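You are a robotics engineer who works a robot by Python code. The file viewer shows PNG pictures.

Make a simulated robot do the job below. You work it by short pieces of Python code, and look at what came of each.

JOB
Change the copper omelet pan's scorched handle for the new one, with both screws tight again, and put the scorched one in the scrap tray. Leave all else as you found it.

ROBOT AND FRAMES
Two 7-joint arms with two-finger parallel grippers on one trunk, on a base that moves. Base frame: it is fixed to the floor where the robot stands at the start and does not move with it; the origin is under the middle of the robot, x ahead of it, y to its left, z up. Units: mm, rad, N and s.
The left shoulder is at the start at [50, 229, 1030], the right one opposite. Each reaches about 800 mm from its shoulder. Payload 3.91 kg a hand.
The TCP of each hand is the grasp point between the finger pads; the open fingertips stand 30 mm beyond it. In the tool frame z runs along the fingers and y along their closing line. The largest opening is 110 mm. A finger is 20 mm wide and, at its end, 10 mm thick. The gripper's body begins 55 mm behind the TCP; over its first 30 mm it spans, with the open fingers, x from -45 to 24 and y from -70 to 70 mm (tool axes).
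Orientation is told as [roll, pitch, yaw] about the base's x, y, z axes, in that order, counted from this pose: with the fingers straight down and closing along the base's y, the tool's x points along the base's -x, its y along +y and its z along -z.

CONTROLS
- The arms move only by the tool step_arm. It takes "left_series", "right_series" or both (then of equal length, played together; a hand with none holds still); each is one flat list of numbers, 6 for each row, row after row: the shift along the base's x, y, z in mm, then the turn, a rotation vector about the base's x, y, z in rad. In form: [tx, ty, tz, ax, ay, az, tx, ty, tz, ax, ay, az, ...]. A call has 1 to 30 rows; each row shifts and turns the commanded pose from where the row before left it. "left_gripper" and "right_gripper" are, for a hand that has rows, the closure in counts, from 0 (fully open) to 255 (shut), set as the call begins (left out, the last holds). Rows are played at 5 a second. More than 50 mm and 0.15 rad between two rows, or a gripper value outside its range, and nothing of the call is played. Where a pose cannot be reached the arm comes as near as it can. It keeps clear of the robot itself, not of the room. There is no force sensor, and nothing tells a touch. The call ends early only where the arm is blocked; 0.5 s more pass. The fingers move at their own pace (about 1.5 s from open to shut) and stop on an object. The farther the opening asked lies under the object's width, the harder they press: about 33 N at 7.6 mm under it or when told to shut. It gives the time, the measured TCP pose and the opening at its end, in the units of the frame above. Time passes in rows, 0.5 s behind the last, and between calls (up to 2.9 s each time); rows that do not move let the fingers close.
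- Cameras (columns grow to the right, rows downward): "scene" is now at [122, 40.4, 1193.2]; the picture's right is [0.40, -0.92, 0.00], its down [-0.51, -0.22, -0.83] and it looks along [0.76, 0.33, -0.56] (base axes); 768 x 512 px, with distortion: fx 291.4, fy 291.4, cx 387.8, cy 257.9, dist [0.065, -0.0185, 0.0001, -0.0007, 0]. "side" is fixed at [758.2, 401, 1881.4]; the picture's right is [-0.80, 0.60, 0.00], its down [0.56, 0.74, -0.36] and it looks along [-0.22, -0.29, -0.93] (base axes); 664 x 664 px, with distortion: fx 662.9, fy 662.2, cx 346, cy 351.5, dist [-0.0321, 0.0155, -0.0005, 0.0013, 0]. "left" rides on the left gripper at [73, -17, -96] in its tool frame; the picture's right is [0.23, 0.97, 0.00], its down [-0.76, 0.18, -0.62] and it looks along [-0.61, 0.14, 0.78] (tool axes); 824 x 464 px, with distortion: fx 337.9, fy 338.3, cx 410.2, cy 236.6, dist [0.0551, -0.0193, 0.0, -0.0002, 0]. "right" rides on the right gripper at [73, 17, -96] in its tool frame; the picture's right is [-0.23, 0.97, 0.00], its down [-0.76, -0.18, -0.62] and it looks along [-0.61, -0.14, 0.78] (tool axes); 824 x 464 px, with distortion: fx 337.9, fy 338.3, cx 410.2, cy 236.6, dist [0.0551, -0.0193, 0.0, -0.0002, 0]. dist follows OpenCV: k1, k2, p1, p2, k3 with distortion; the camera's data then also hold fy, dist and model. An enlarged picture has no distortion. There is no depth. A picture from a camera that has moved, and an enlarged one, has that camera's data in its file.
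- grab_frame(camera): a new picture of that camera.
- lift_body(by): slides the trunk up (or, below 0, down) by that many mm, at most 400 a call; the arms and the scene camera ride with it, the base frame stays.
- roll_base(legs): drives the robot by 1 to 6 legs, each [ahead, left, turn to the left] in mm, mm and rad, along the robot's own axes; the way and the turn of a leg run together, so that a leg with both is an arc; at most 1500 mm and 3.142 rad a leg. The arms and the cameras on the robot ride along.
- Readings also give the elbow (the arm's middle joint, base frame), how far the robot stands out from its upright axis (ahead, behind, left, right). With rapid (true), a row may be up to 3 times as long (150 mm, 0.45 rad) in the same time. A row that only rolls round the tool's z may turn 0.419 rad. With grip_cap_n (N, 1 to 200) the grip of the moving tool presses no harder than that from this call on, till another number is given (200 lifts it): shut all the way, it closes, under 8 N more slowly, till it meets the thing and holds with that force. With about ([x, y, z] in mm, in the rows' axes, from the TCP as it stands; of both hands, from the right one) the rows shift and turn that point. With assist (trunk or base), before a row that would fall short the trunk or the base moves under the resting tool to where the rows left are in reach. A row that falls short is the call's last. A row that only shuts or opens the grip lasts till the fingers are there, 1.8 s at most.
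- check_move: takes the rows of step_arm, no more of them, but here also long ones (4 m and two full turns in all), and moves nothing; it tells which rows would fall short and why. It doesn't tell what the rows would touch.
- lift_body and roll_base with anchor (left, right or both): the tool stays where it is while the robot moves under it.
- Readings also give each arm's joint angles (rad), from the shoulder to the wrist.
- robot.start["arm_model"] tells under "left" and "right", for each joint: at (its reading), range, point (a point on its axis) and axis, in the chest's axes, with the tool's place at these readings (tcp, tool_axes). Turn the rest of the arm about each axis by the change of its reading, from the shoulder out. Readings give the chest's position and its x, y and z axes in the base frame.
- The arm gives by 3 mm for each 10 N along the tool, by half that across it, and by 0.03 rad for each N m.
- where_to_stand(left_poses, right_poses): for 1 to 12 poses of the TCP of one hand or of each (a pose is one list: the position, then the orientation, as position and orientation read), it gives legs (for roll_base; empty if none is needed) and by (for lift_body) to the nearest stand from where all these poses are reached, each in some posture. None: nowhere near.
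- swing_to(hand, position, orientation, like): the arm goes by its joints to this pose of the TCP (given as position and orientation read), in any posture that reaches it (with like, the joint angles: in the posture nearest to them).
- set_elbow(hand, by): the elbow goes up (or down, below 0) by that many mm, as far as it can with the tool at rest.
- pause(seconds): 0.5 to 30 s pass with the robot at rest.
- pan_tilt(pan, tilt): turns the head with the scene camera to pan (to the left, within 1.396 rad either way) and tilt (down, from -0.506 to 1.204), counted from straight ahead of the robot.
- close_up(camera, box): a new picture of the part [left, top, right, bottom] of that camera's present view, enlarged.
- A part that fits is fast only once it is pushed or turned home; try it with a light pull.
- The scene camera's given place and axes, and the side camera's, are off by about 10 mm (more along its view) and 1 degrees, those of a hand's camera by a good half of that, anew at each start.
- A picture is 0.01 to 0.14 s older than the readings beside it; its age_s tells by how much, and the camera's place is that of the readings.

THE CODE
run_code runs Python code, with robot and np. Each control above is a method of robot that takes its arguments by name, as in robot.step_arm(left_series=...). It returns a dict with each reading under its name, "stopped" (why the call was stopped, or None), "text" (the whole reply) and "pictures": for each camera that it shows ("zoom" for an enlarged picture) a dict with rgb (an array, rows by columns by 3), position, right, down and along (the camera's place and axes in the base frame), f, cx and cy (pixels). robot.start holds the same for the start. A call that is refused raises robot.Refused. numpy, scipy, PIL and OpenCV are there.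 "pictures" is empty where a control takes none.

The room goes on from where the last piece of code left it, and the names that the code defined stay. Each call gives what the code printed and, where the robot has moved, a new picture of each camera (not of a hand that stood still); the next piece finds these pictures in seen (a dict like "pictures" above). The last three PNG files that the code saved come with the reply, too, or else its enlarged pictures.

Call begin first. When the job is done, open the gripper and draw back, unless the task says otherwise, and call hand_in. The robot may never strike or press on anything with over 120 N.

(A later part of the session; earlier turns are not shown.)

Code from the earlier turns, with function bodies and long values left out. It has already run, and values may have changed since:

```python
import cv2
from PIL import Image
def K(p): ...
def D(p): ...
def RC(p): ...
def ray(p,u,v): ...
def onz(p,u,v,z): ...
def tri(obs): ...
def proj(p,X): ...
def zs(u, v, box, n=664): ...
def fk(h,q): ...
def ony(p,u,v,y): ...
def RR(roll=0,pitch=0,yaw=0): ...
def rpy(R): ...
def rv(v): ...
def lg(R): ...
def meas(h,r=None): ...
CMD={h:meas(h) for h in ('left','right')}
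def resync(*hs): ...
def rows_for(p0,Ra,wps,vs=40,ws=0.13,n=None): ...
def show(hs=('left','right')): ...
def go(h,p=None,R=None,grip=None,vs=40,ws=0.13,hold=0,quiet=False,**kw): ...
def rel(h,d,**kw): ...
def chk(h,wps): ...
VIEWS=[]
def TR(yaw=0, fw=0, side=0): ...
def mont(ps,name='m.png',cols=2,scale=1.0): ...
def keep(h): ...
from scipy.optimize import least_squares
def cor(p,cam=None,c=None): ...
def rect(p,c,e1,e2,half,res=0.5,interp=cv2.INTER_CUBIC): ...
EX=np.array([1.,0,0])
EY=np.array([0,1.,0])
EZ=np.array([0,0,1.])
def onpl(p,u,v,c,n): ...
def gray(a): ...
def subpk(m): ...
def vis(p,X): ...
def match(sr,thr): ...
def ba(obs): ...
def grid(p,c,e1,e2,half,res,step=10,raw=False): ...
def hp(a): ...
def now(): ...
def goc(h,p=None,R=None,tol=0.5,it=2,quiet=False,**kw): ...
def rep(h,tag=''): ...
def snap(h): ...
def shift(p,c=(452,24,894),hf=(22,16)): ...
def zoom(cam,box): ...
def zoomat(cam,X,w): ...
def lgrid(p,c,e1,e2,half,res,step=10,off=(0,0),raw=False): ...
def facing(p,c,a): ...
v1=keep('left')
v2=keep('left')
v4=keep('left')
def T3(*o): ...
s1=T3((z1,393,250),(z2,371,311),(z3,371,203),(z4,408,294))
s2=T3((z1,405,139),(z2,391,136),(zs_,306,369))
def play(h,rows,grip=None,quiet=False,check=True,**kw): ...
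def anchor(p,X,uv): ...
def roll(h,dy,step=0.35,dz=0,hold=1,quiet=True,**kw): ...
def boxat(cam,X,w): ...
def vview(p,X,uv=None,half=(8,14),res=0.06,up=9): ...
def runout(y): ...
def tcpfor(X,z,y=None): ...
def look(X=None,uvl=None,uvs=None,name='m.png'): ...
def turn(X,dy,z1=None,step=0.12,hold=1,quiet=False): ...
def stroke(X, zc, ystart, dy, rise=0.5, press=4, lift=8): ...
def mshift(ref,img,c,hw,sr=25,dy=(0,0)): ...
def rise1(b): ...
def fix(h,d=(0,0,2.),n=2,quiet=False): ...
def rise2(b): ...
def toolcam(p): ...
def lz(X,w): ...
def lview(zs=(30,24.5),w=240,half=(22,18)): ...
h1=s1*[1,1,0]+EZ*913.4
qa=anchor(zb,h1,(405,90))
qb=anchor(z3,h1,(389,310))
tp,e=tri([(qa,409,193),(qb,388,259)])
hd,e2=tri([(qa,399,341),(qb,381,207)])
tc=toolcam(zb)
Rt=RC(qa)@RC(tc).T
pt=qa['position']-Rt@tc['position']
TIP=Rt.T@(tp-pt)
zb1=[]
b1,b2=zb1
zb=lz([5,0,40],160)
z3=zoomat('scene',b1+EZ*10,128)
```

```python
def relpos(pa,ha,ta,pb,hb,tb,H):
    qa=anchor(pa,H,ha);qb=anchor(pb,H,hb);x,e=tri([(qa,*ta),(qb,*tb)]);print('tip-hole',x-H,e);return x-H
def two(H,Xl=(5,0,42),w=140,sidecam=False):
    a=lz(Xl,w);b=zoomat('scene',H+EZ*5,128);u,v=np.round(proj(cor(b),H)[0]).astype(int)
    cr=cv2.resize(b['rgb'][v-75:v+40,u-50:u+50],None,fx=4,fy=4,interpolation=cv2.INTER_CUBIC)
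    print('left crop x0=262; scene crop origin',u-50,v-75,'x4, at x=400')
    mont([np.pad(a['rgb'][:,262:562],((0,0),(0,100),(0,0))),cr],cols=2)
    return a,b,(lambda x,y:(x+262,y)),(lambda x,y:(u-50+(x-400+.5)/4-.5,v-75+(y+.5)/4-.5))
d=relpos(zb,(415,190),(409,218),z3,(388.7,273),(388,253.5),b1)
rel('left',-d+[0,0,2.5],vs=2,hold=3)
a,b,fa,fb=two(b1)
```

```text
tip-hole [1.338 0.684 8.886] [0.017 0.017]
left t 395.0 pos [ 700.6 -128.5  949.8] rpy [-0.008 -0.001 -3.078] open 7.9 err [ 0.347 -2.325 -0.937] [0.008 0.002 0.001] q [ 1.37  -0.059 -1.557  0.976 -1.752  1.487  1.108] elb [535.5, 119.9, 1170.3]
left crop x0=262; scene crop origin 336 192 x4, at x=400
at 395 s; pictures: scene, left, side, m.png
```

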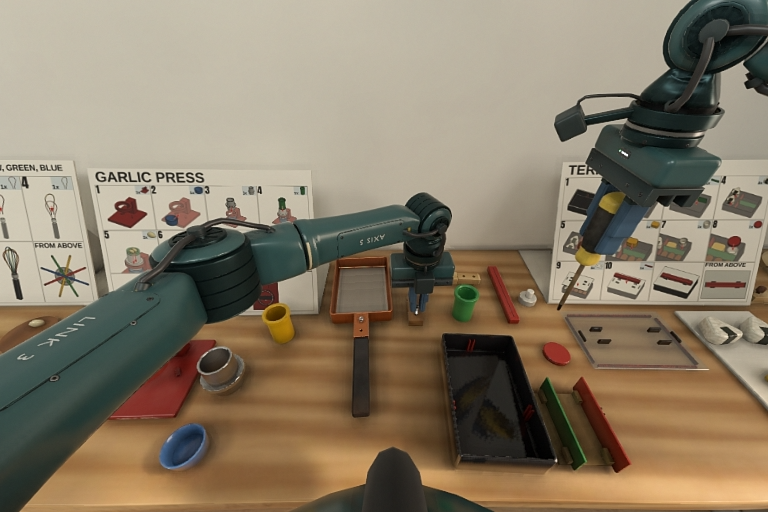

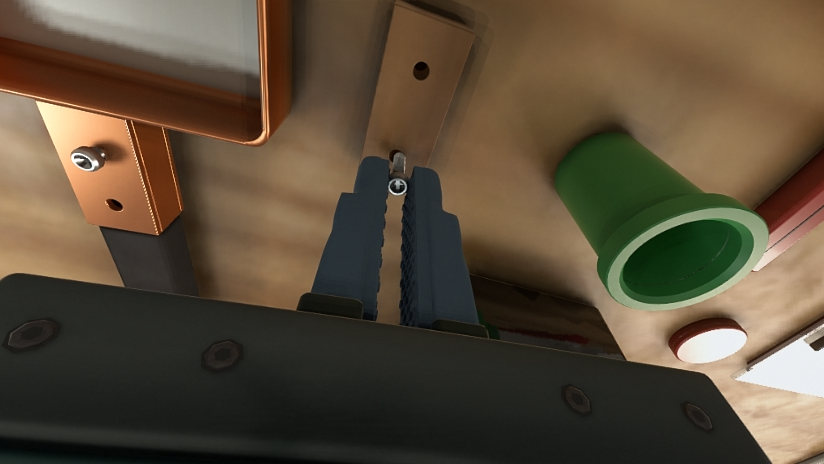

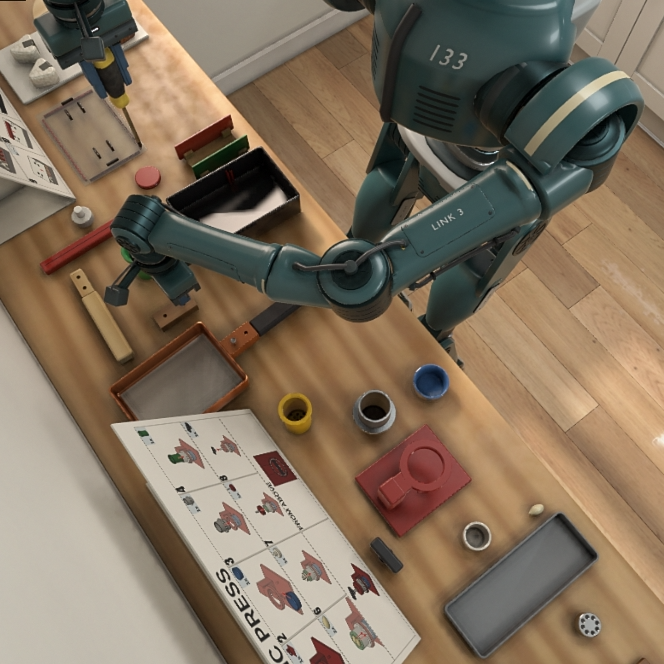

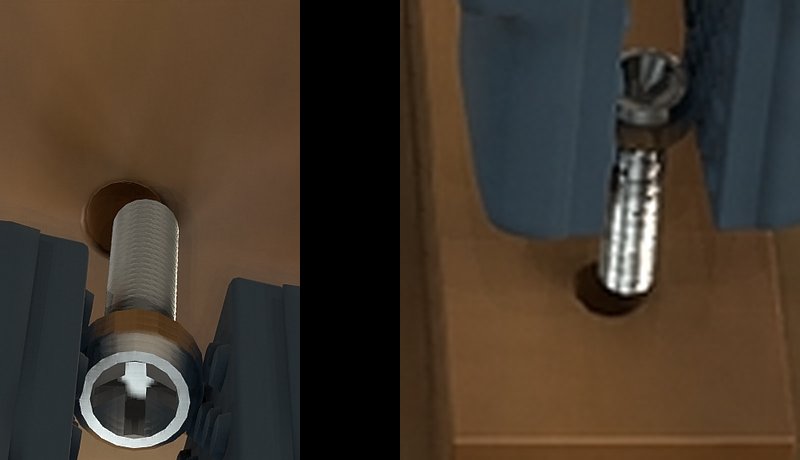

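```python
d=relpos(a,fa(124,221),fa(146,231),b,fb(610,286),fb(628,272),b1)
class VO:
    # tracks the left camera's motion against landmarks; point P rides with the camera
    def __init__(s,marks,P,q=None):
        s.p=snap('left');s.q=cor(s.p) if q is None else dict(s.p,**{k:q[k] for k in('position','right','down','along')})
        s.marks=[(np.array(c,float),hf) for c,hf in marks];s.res=0.15
        s.T=[gray(rect(s.q,c,EX,EY,hf,s.res)) for c,hf in s.marks]
        s.Pc=RC(s.q).T@(np.array(P)-s.q['position']);s.cur=s.q;s.c0=CMD['left'][0].copy()
    def get(s,verbose=False):
        p=snap('left');q=dict(s.cur);q['rgb']=p['rgb'];q['position']=q['position']+CMD['left'][0]-s.c0
        for it,sr in enumerate((4.5,1.5)):
            X=[];U=[]
            for (c,hf),T in zip(s.marks,s.T):
                I=gray(rect(q,c,EX,EY,hf+sr,s.res));i,j,sc=subpk(cv2.matchTemplate(I,T,cv2.TM_CCOEFF_NORMED))
                if sc>0.8: X.append(c);U.append(proj(q,c+EX*(i*s.res-sr)+EY*(j*s.res-sr))[0])
            X=np.array(X);U=np.array(U)
            def mk(x):
                r=dict(q);r['position']=q['position']+x[:3];r['right'],r['down'],r['along']=(rv(x[3:])@RC(s.q)).T;return r
            o=least_squares(lambda x:np.r_[(proj(mk(x),X)-U).ravel()/0.1,x[3:]/0.003,x[:3]/5],np.zeros(6),loss='soft_l1',x_scale=[1,1,1,.005,.005,.005])
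            q=mk(o.x)
        s.cur=q;s.c0=CMD['left'][0].copy();s.err=np.abs(o.fun[:-6]).max()*0.1;s.n=len(X)
        return q['position']+RC(q)@s.Pc
qa=anchor(a,b1,fa(124,221));qf=dict(snap('left'),**{k:qa[k] for k in('position','right','down','along')})
mk=[(onz(qf,421,70,898.5),5),(onz(qf,114,205,913.4),5),(onz(qf,160,234,913.4),5),(onz(qf,398,8,898.5),3),(onz(qf,470,33,898.5),3),(onz(qf,262,143,914),6),(onz(qf,83,160,920.4),6)]
print([m[0] for m in mk])
vo=VO(mk,b1+d,qa)
def servo(vo,T,tol=0.3,ztol=0.6,n=10,gain=1.0):
    for k in range(n):
        x=vo.get();e=x-T;print('  off',e,'marks',vo.n,'res %.2f'%vo.err)
        if np.hypot(*e[:2])<tol and abs(e[2])<ztol: return True
        rel('left',-gain*e,hold=1,quiet=True,vs=3)
    return False
print(servo(vo,b1+[0,0,1.5],gain=0.8))
a,b,fa,fb=two(b1)
```

```text
tip-hole [ 0.382 -1.606  1.447] [0.077 0.077]
[array([ 738.097, -125.324,  898.5  ]), array([649.469, -14.132, 913.4  ]), array([637.882, -30.415, 913.4  ]), array([ 753.907, -111.751,  898.5  ]), array([ 754.491, -138.295,  898.5  ]), array([698.385, -73.471, 914.   ]), array([674.753, -13.154, 920.4  ])]
  off [ 0.384 -1.608 -0.036] marks 7 res 0.03
  off [-0.351 -0.439  0.245] marks 7 res 0.90
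  off [-0.237  0.727 -0.117] marks 7 res 0.21
  off [-0.246  0.781 -0.207] marks 7 res 0.26
  off [-0.111 -0.171  0.993] marks 7 res 0.26
  off [-0.099 -0.281  1.017] marks 7 res 0.31
  off [-0.026 -0.2   -0.245] marks 7 res 0.16
True
left crop x0=262; scene crop origin 336 192 x4, at x=400
at 398 s; pictures: scene, side, m.png
```

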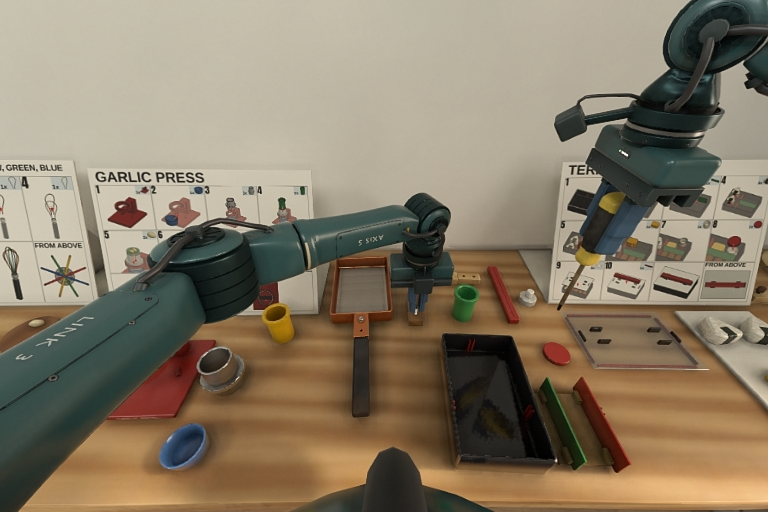

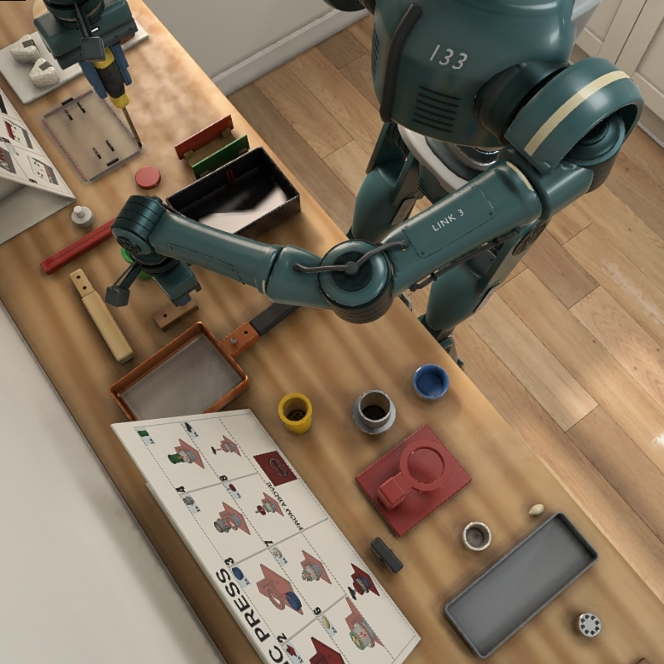

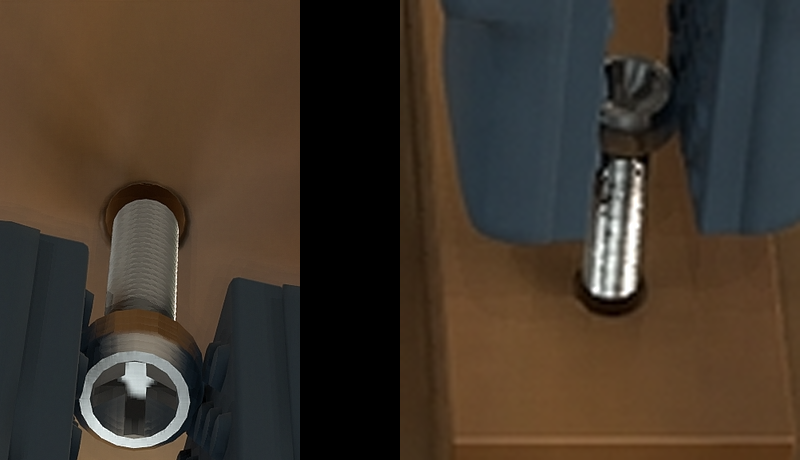

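```python
def headshift(ref):
    c=lz([5,0,42],140);d,s=mshift(ref['rgb'],c['rgb'],(397,385),62,sr=12);return c,d,s
ref=a;ims=[]
for dz in (-3,-3,-3,-2):
    x=vo.get();e=(x-b1)*[1,1,0]
    rel('left',np.array([0,0,dz])-0.5*e,vs=1.5,hold=1,quiet=True)
    x=vo.get();c,dd,s=headshift(ref);print('tip',x-b1,vo.n,round(vo.err,2),'head shift px',dd,s);ims.append(c['rgb'][:,262:562])
    if np.hypot(*dd)>4 or s<0: break
mont(ims,cols=4,name='n.png')
a,b,fa,fb=two(b1)
```

```text
tip [ 0.287 -0.306 -2.21 ] 7 1.35 head shift px [-0.001 -0.005] 0.99628043
tip [ 0.434  0.369 -4.977] 7 3.76 head shift px [-0.014 -0.002] 0.99062645
tip [-0.227 -0.494 -8.506] 7 1.15 head shift px [-0.042 -0.016] 0.98539424
tip [ -0.208  -0.406 -10.643] 7 1.77 head shift px [-0.047 -0.025] 0.9813847
left crop x0=262; scene crop origin 335 192 x4, at x=400
at 402 s; pictures: scene, left, side, n.png, m.png
```

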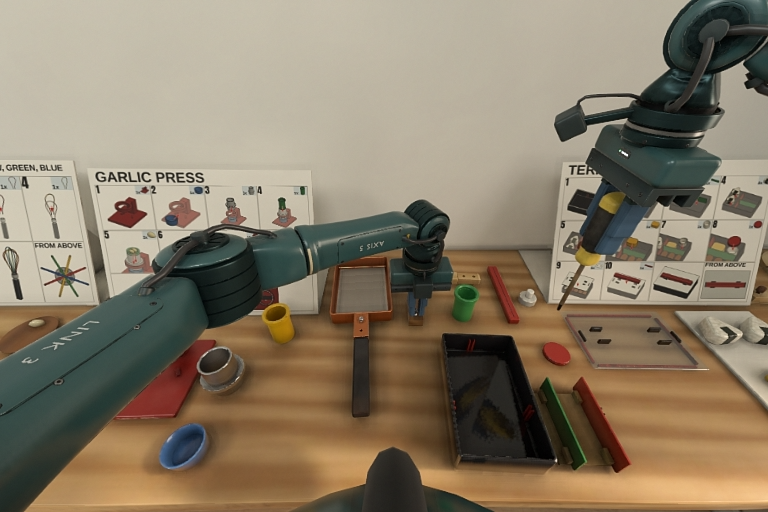

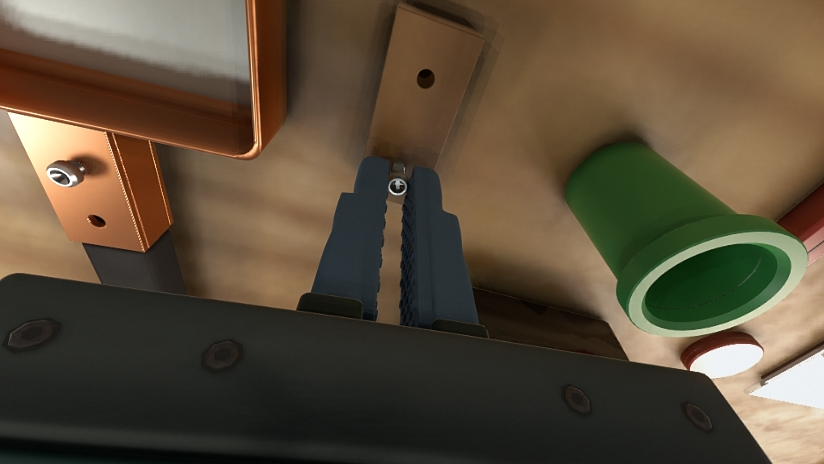

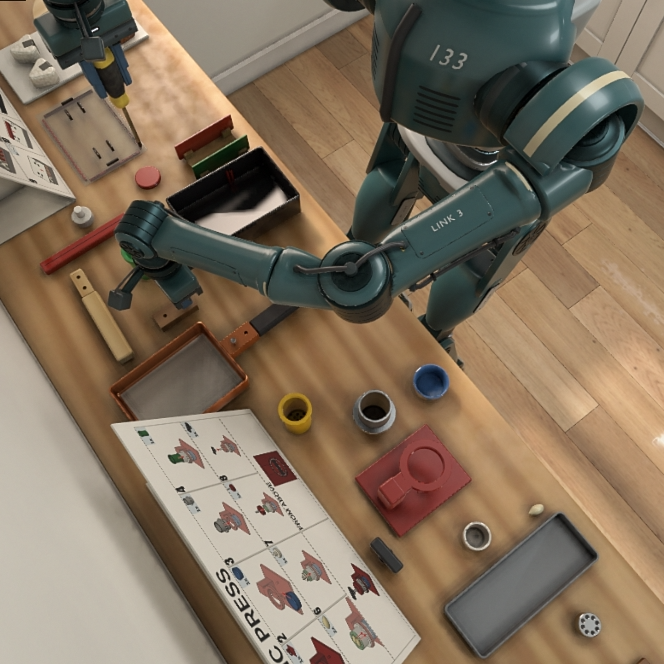

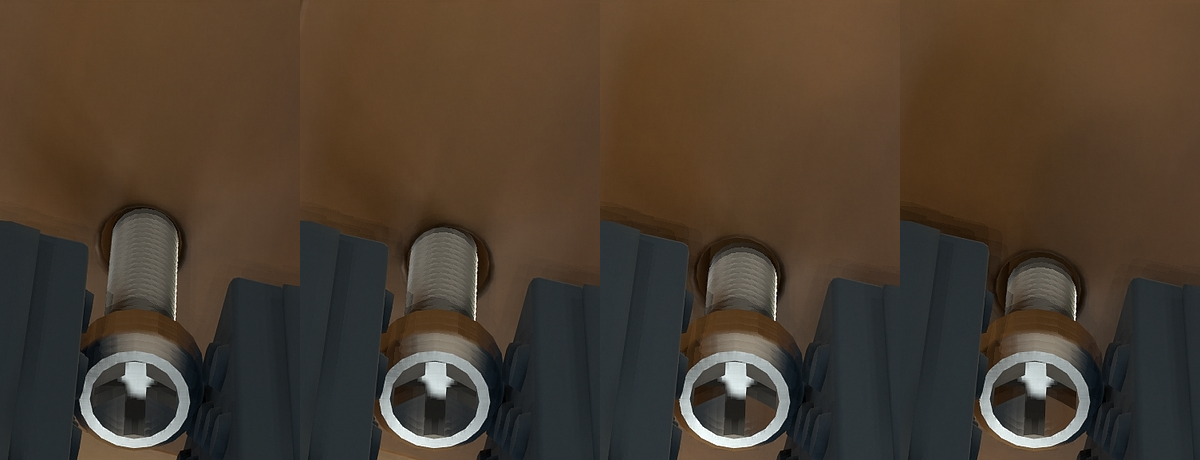

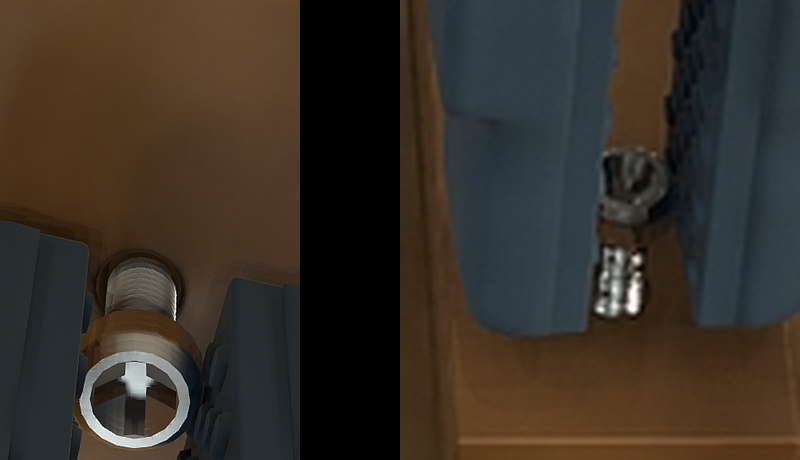

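```python
go('left',grip=205,hold=5)
a,b,fa,fb=two(b1);Image.open('m.png').save('n.png')
rel('left',[0,0,55],vs=8,quiet=True)
go('left',[s2[0],s2[1],990],vs=25,quiet=True)
go('left',[s2[0]+0.5,s2[1]-0.5,954],vs=6,hold=3)
z1,z3=lview((39,32))
```

```text
left t 403.1 pos [ 699.5 -126.3  937.4] rpy [-0.008 -0.003 -3.078] open 22.1 err [-1.046 -1.233 -0.821] [0.008 0.004 0.001] q [ 1.349 -0.059 -1.569  0.967 -1.763  1.466  1.105] elb [532.8, 117.4, 1163.9]
left crop x0=262; scene crop origin 336 192 x4, at x=400
left t 408.5 pos [674.7 -15.7 953.2] rpy [-0.008 -0.003 -3.079] open 22.1 err [ 0.401 -2.342 -0.8  ] [ 0.008  0.003 -0.   ] q [ 1.363  0.342 -1.553  1.445 -1.759  1.503  1.176] elb [524.3, 241.1, 1173.7]
at 409 s; pictures: scene, left, side, n.png, m.png
```

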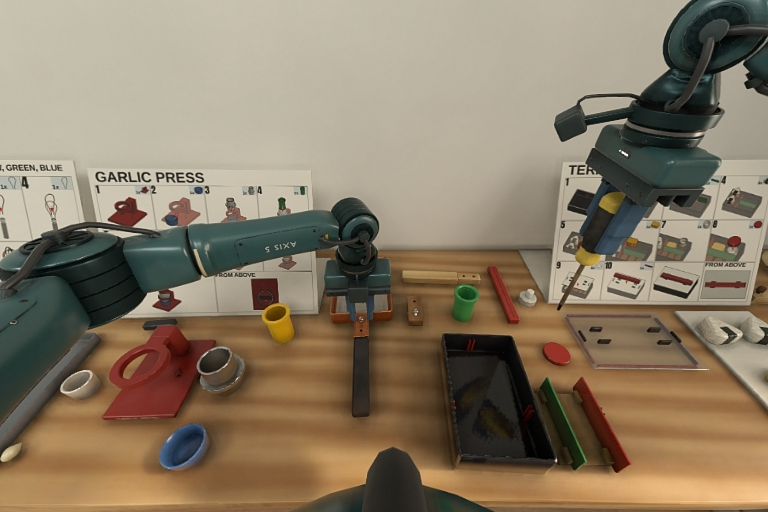

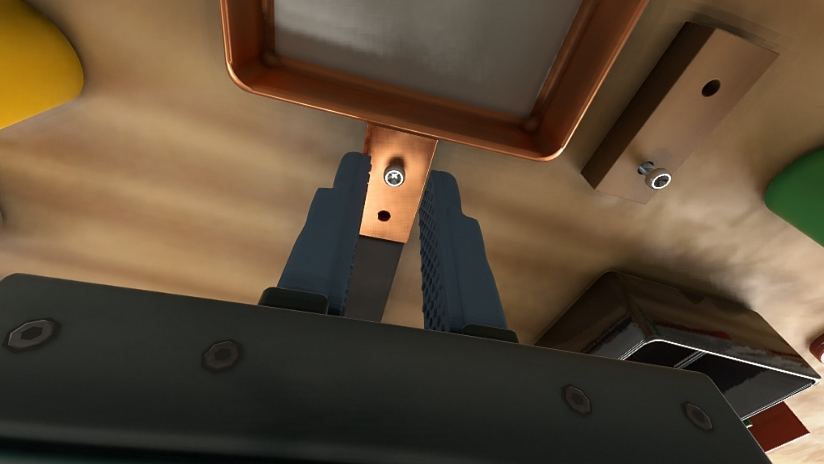

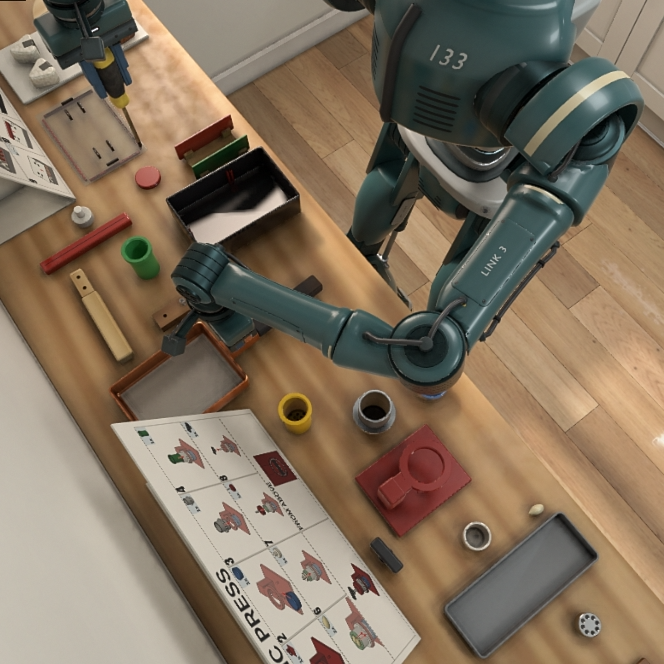

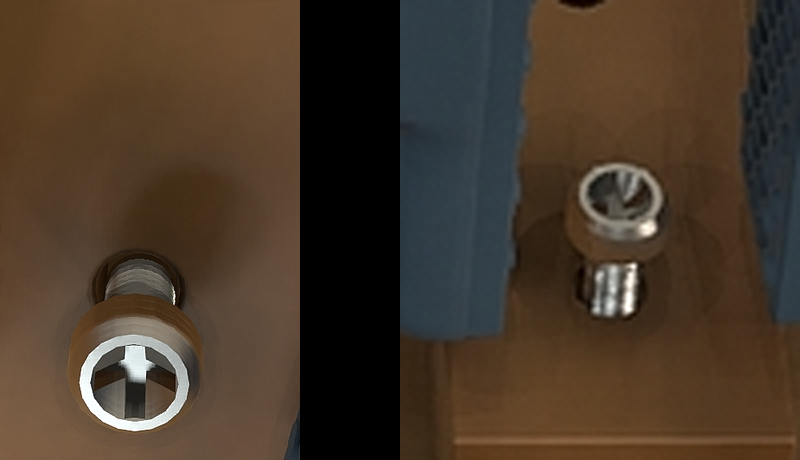

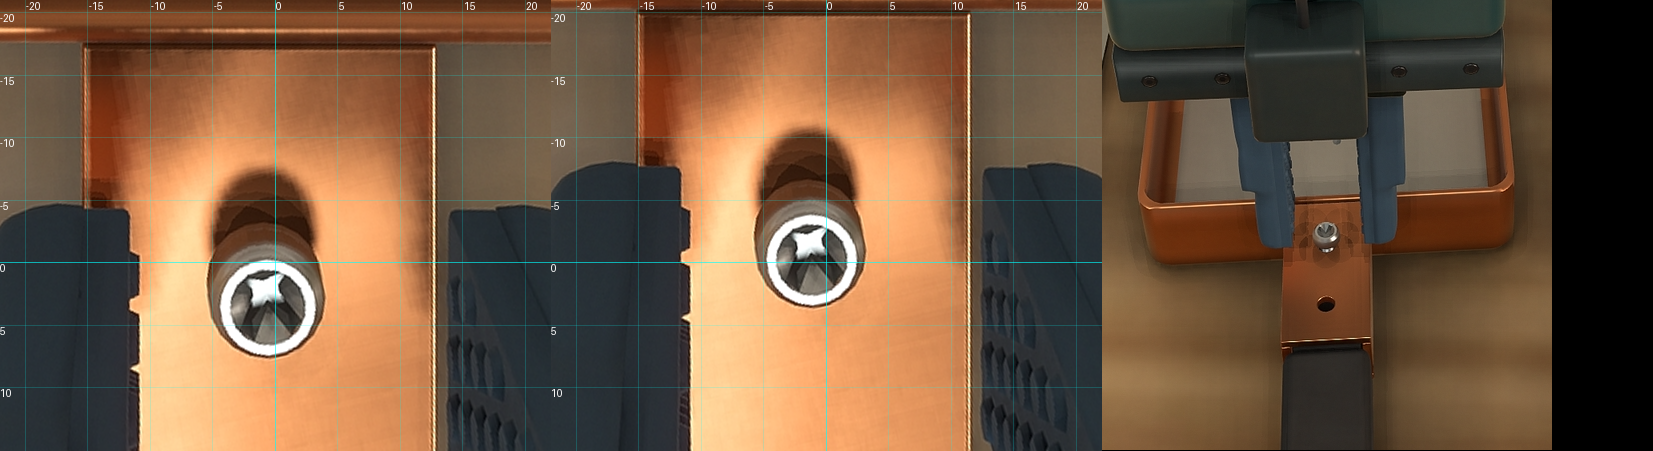

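```python
rel('left',[-0.3,1.3,-9.0],vs=3,hold=3)
z1,z3=lview((31,24))
```

```text
left t 410.0 pos [673.4 -14.  944.8] rpy [-0.008 -0.005 -3.079] open 22.1 err [-0.599 -1.942 -0.2  ] [ 0.008  0.005 -0.   ] q [ 1.349  0.344 -1.56   1.443 -1.77   1.489  1.175] elb [524.3, 241.1, 1168.7]
at 410 s; pictures: scene, left, side, m.png
```

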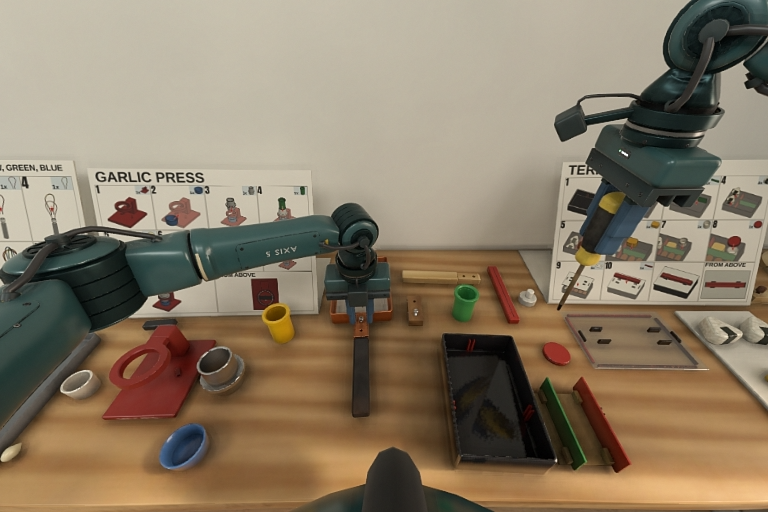

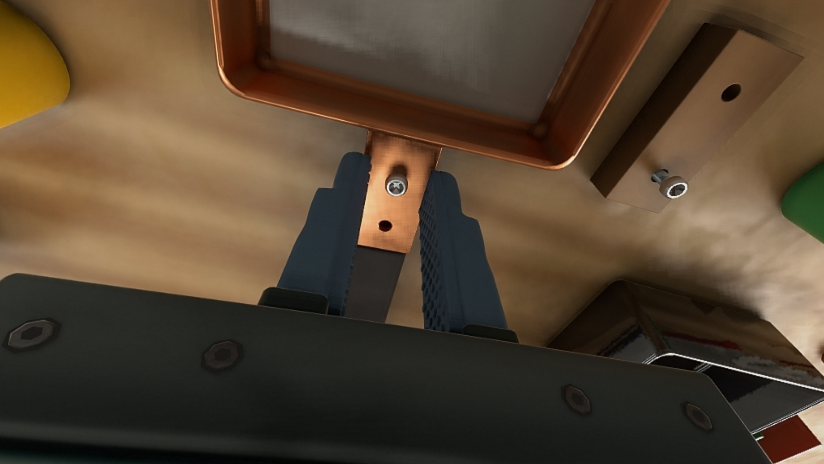

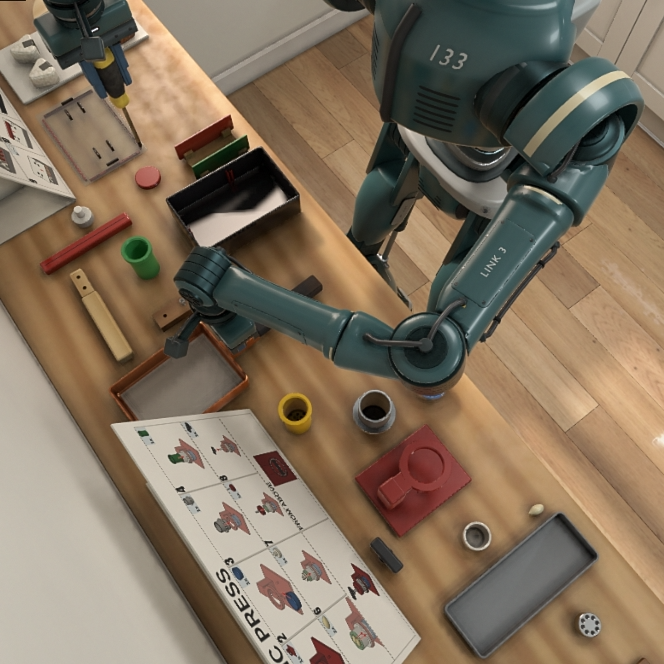

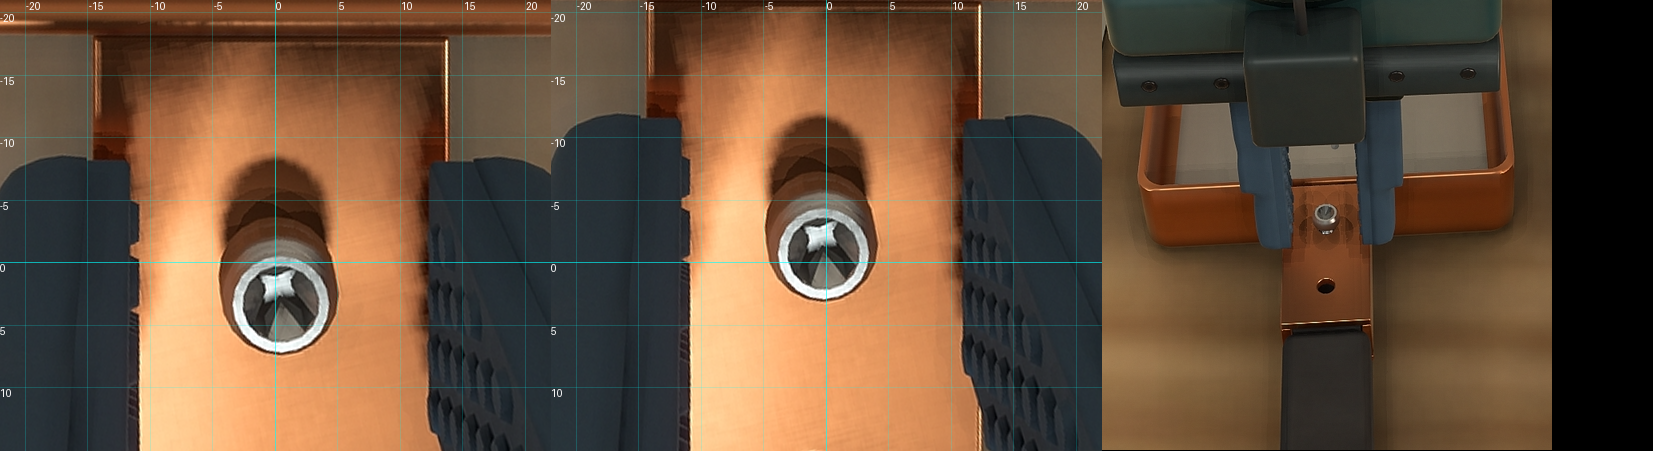

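```python
rel('left',[0,0,-0.7],hold=2,quiet=True)
go('left',grip=255,hold=8,grip_cap_n=15)
rel('left',[0,0,8],vs=2,hold=1)
za=lz([5,0,30],240)
rel('left',[0,0,20],vs=3,hold=1,quiet=True)
rel('left',[0,0,14],vs=5,hold=2)
zb=lz([5,0,35],160);z3=zoomat('scene',meas('left')[0]-EZ*45,128)
```

```text
left t 413.5 pos [673.6 -14.  945. ] rpy [-0.008 -0.005 -3.079] open 8.1 err [-0.399 -1.942  0.7  ] [ 0.008  0.005 -0.   ] q [ 1.351  0.342 -1.56   1.442 -1.77   1.489  1.175] elb [524.3, 241.1, 1168.7]
left t 415.3 pos [674.2 -15.2 951.2] rpy [-0.008 -0.003 -3.079] open 8.1 err [ 0.201 -3.142 -1.1  ] [ 0.008  0.003 -0.   ] q [ 1.361  0.346 -1.555  1.452 -1.761  1.501  1.178] elb [527.2, 243.9, 1167.2]
left t 418.2 pos [672.4 -13.6 987.5] rpy [-0.008 -0.005 -3.079] open 8.1 err [-1.599 -1.542  1.2  ] [ 0.008  0.005 -0.   ] q [ 1.412  0.356 -1.522  1.48  -1.719  1.559  1.189] elb [528.9, 247.8, 1187.4]
at 418 s; pictures: scene, left, side, 628_zoom.png, 634_zoom.png, 636_zoom.png
```

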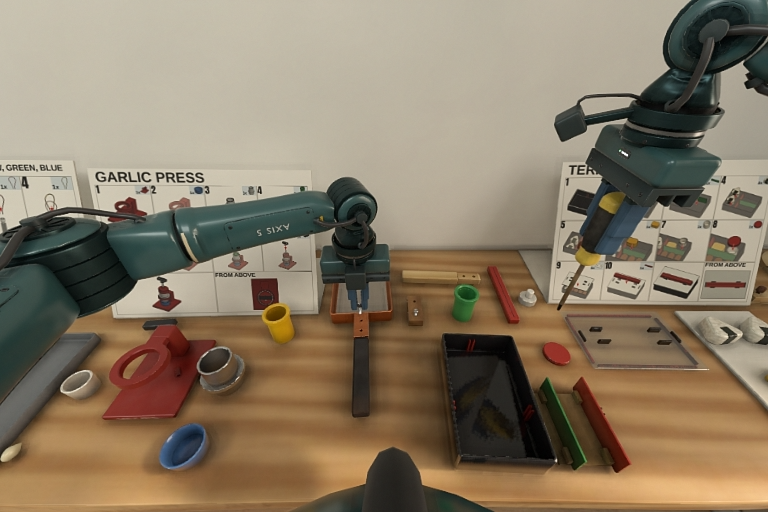

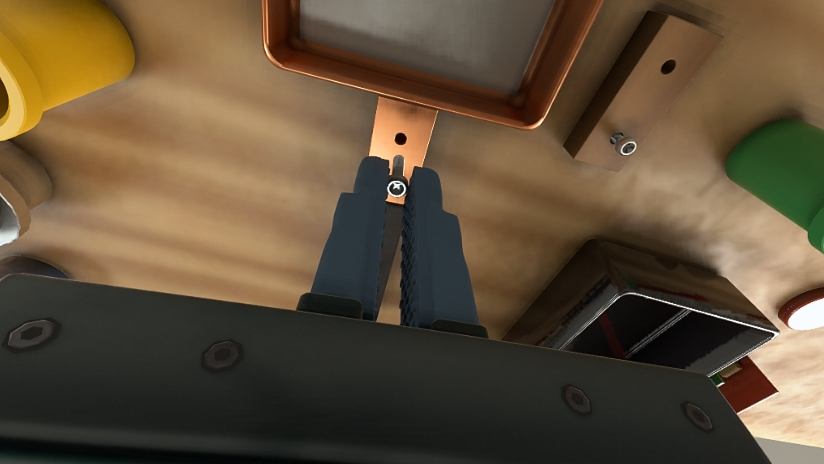

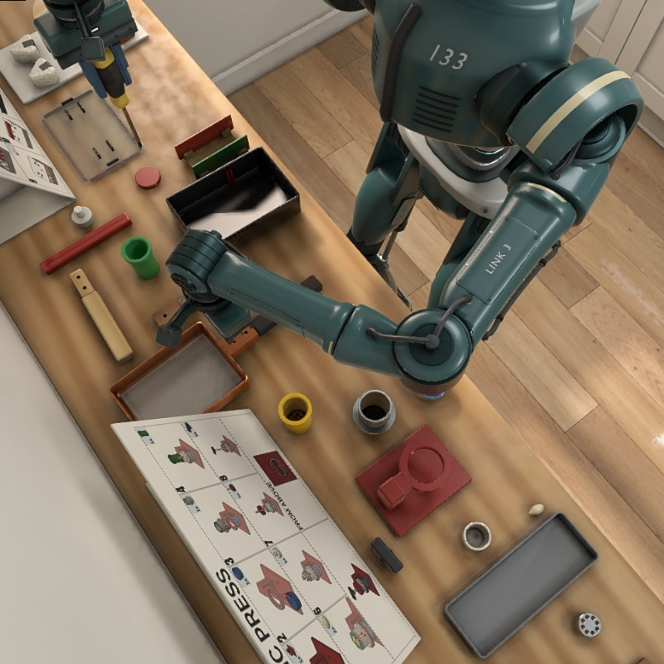

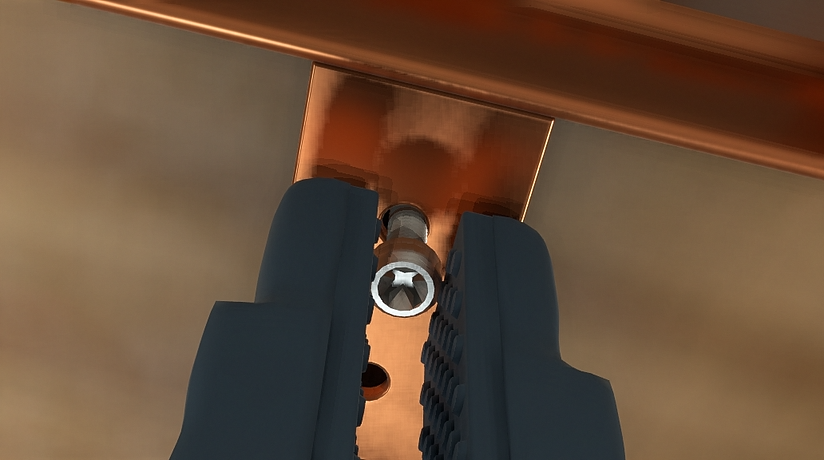

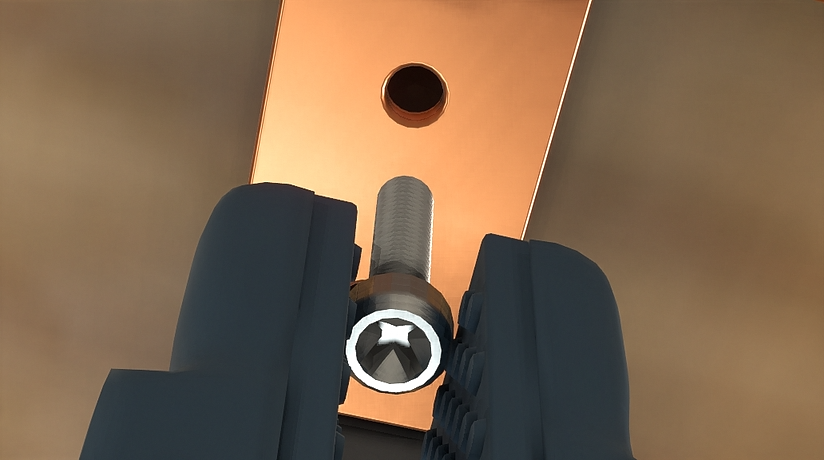

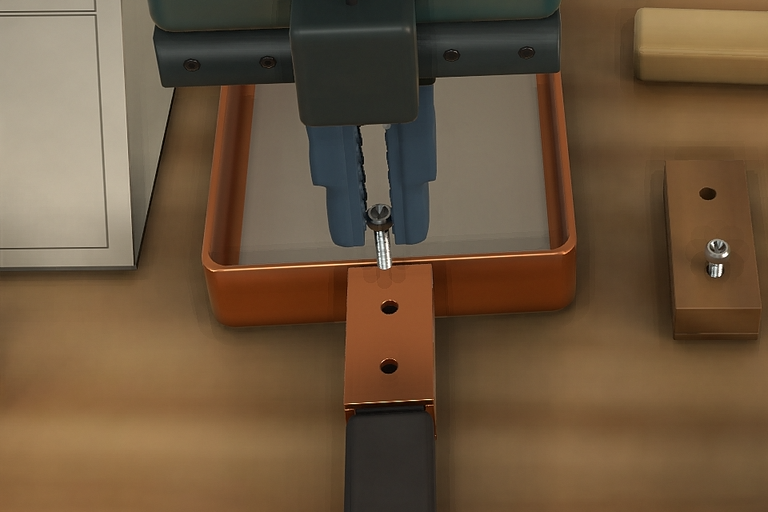

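```python
go('left',[b2[0],b2[1]+1,990],vs=20,quiet=True)
go('left',[b2[0]-0.5,b2[1]+1,898.5+49+9],vs=8,hold=3)
a,b,fa,fb=two(b2)
```

```text
left t 421.7 pos [ 736.3 -126.5  956.3] rpy [-0.008 -0.005 -3.079] open 8.1 err [-0.477 -2.05  -0.2  ] [ 0.008  0.005 -0.   ] q [ 1.393 -0.159 -1.543  0.712 -1.73   1.482  0.941] elb [533.2, 87.3, 1180.5]
left crop x0=262; scene crop origin 334 190 x4, at x=400
at 422 s; pictures: scene, left, side, m.png
```

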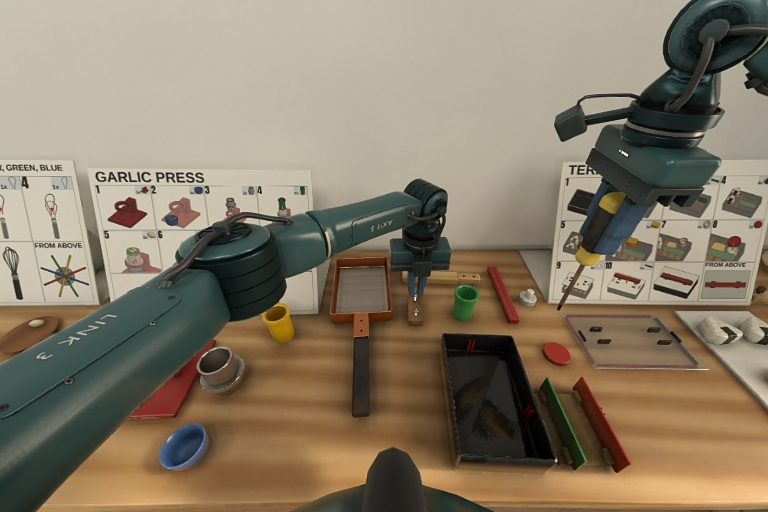

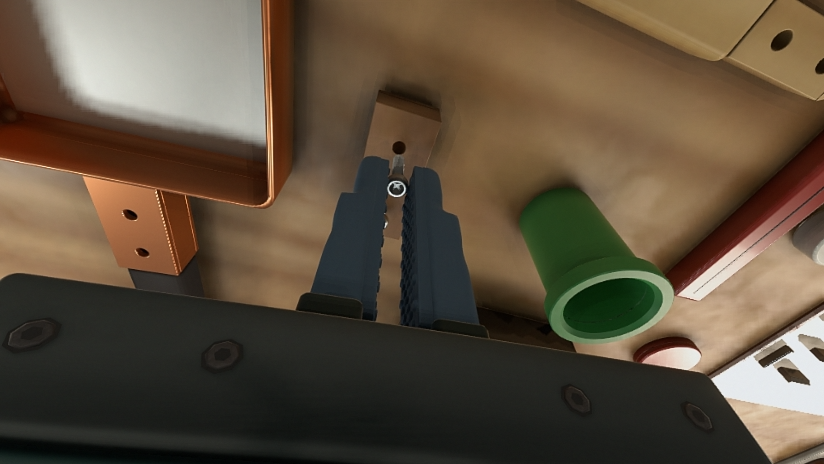

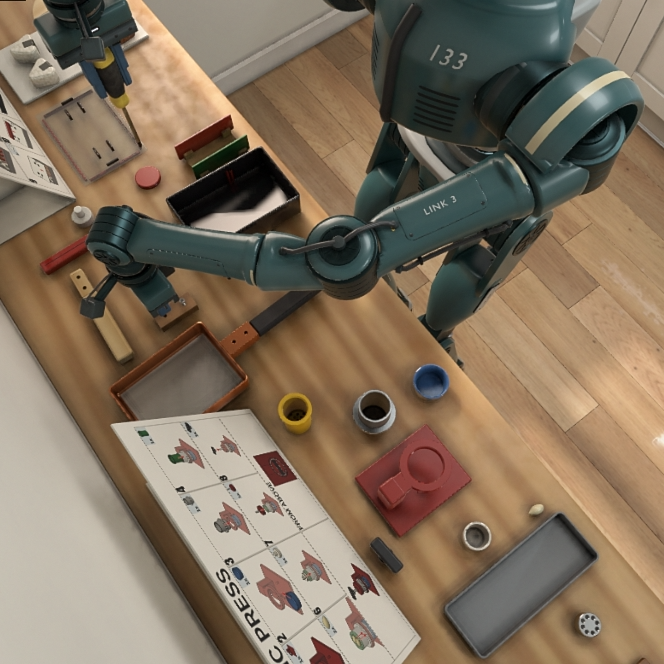

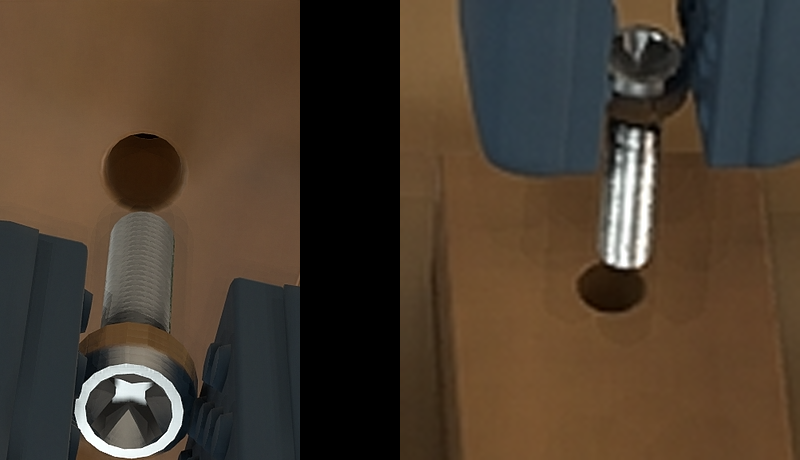

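```python
def mkvo(a,ha,H,d,pix):
    qa=anchor(a,H,ha);qf=dict(snap('left'),**{k:qa[k] for k in('position','right','down','along')})
    mk=[(onz(qf,u,v,z),hf) for u,v,z,hf in pix];return VO(mk,H+d,qa)
d=relpos(a,fa(143,172),fa(142,243),b,fb(611,287),fb(625,249),b2)
vo=mkvo(a,fa(143,172),b2,d,[(130,215,913.4,5),(142,252,913.4,5),(178,275,913.4,4),(377,101,898.5,4),(441,122,898.5,4),(268,203,914,6),(782,40,898.4,5),(718,59,898,6),(606,302,949,22)])
rel('left',-d+[0,0,3],vs=3,hold=1,quiet=True)
print(servo(vo,b2+[0,0,1.6],gain=0.8))
a,b,fa,fb=two(b2)
```

```text
tip-hole [-2.269 -0.741  7.648] [0.052 0.052]
  off [-0.464 -0.302  1.418] marks 9 res 0.37
  off [0.609 0.671 0.196] marks 9 res 0.21
  off [-0.428  0.552  0.274] marks 9 res 0.15
  off [-0.518 -0.439 -0.689] marks 9 res 0.19
  off [ 0.766 -0.198 -0.659] marks 9 res 0.17
  off [ 0.778 -0.473  0.468] marks 9 res 0.17
  off [-0.114  0.671  0.539] marks 9 res 0.18
  off [-0.156  0.616  0.379] marks 9 res 0.14
  off [-0.157  0.507 -0.773] marks 9 res 0.17
  off [-0.205 -0.648  0.111] marks 9 res 0.22
False
left crop x0=262; scene crop origin 334 190 x4, at x=400
at 428 s; pictures: scene, left, side, m.png
```

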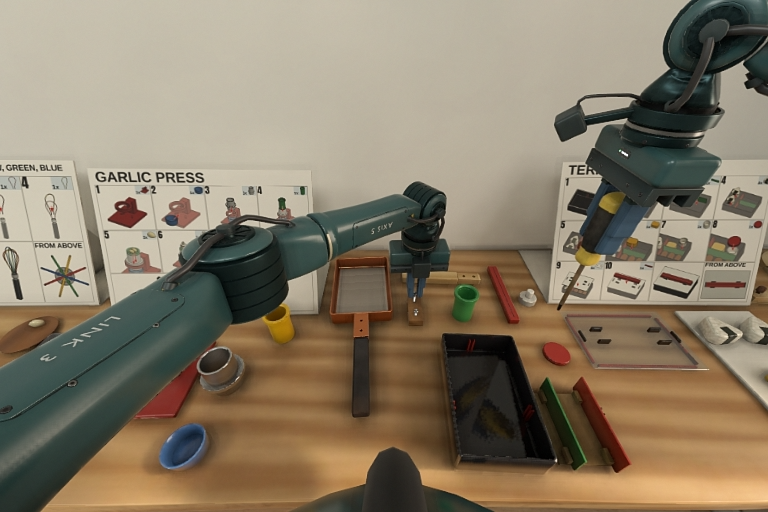

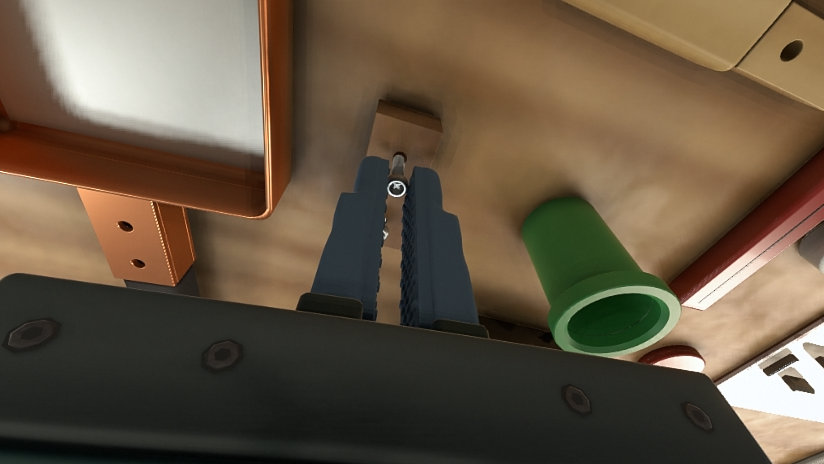

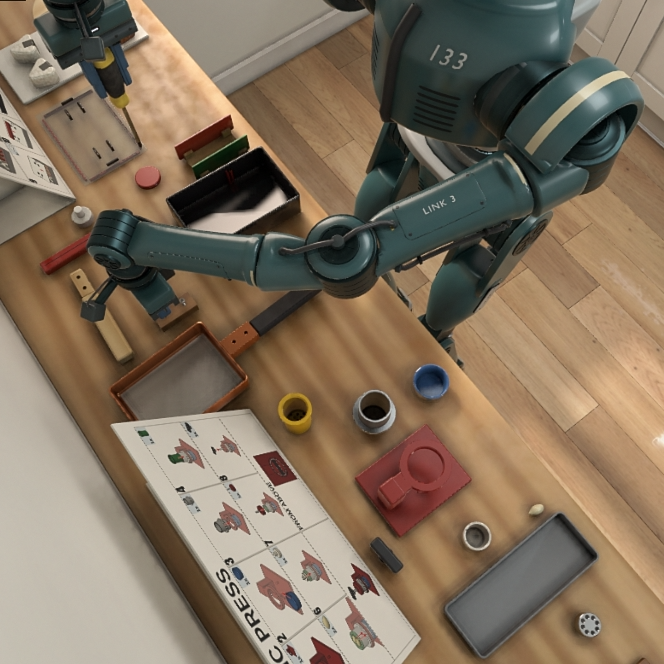

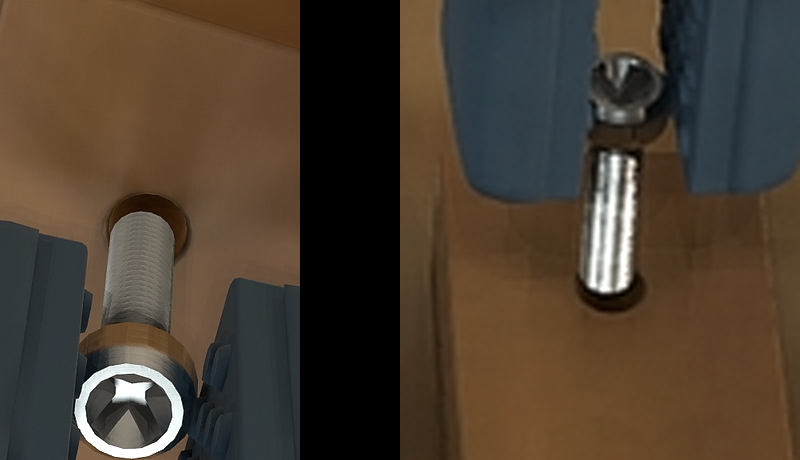

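```python
rng=np.random.default_rng(1)
def servo(vo,T,tol=0.35,ztol=0.7,n=16,gain=0.6,dith=0.005):
    Rn=CMD['left'][1].copy()
    for k in range(n):
        x=vo.get();e=x-T;print('  off',e,'marks',vo.n,'res %.2f'%vo.err)
        if np.hypot(*e[:2])<tol and abs(e[2])<ztol: return True
        Rb=rv(rng.uniform(-dith,dith,3))@Rn;L=np.array([0,0,49.])
        go('left',CMD['left'][0]-gain*e+CMD['left'][1]@L-Rb@L,Rb,hold=1,quiet=True,vs=3)
    return False
def sink(vo,H,steps,ref):
    ims=[]
    for dz in steps:
        x=vo.get();e=(x-H)*[1,1,0]
        rel('left',np.array([0,0,dz])-0.4*e,vs=1.5,hold=1,quiet=True)
        x=vo.get();c,dd,s=headshift(ref);print('tip',x-H,vo.n,round(vo.err,2),'head shift px',dd,s);ims.append(c['rgb'][:,262:562])
        if np.hypot(*dd)>4 or s<0: break
    mont(ims,cols=len(ims),name='n.png')
ok=servo(vo,b2+[0,0,1.3]);print(ok)
if ok: sink(vo,b2,(-2.5,-3,-3,-3),lz([5,0,42],140))
a,b,fa,fb=two(b2)
```

```text
off [-0.083  0.332  0.556] marks 9 res 0.14
True
tip [ 0.066 -0.467 -0.873] 9 0.34 head shift px [-0.002 -0.002] 0.999673
tip [ 0.172 -0.283 -3.56 ] 9 0.74 head shift px [-0.     0.004] 0.99848616
tip [ 0.227 -0.314 -6.658] 6 0.3 head shift px [-0.007 -0.008] 0.9954573
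tip [ 0.277  0.456 -9.721] 6 0.85 head shift px [-0.013 -0.012] 0.9893367
left crop x0=262; scene crop origin 334 190 x4, at x=400
at 431 s; pictures: scene, left, side, n.png, m.png
```

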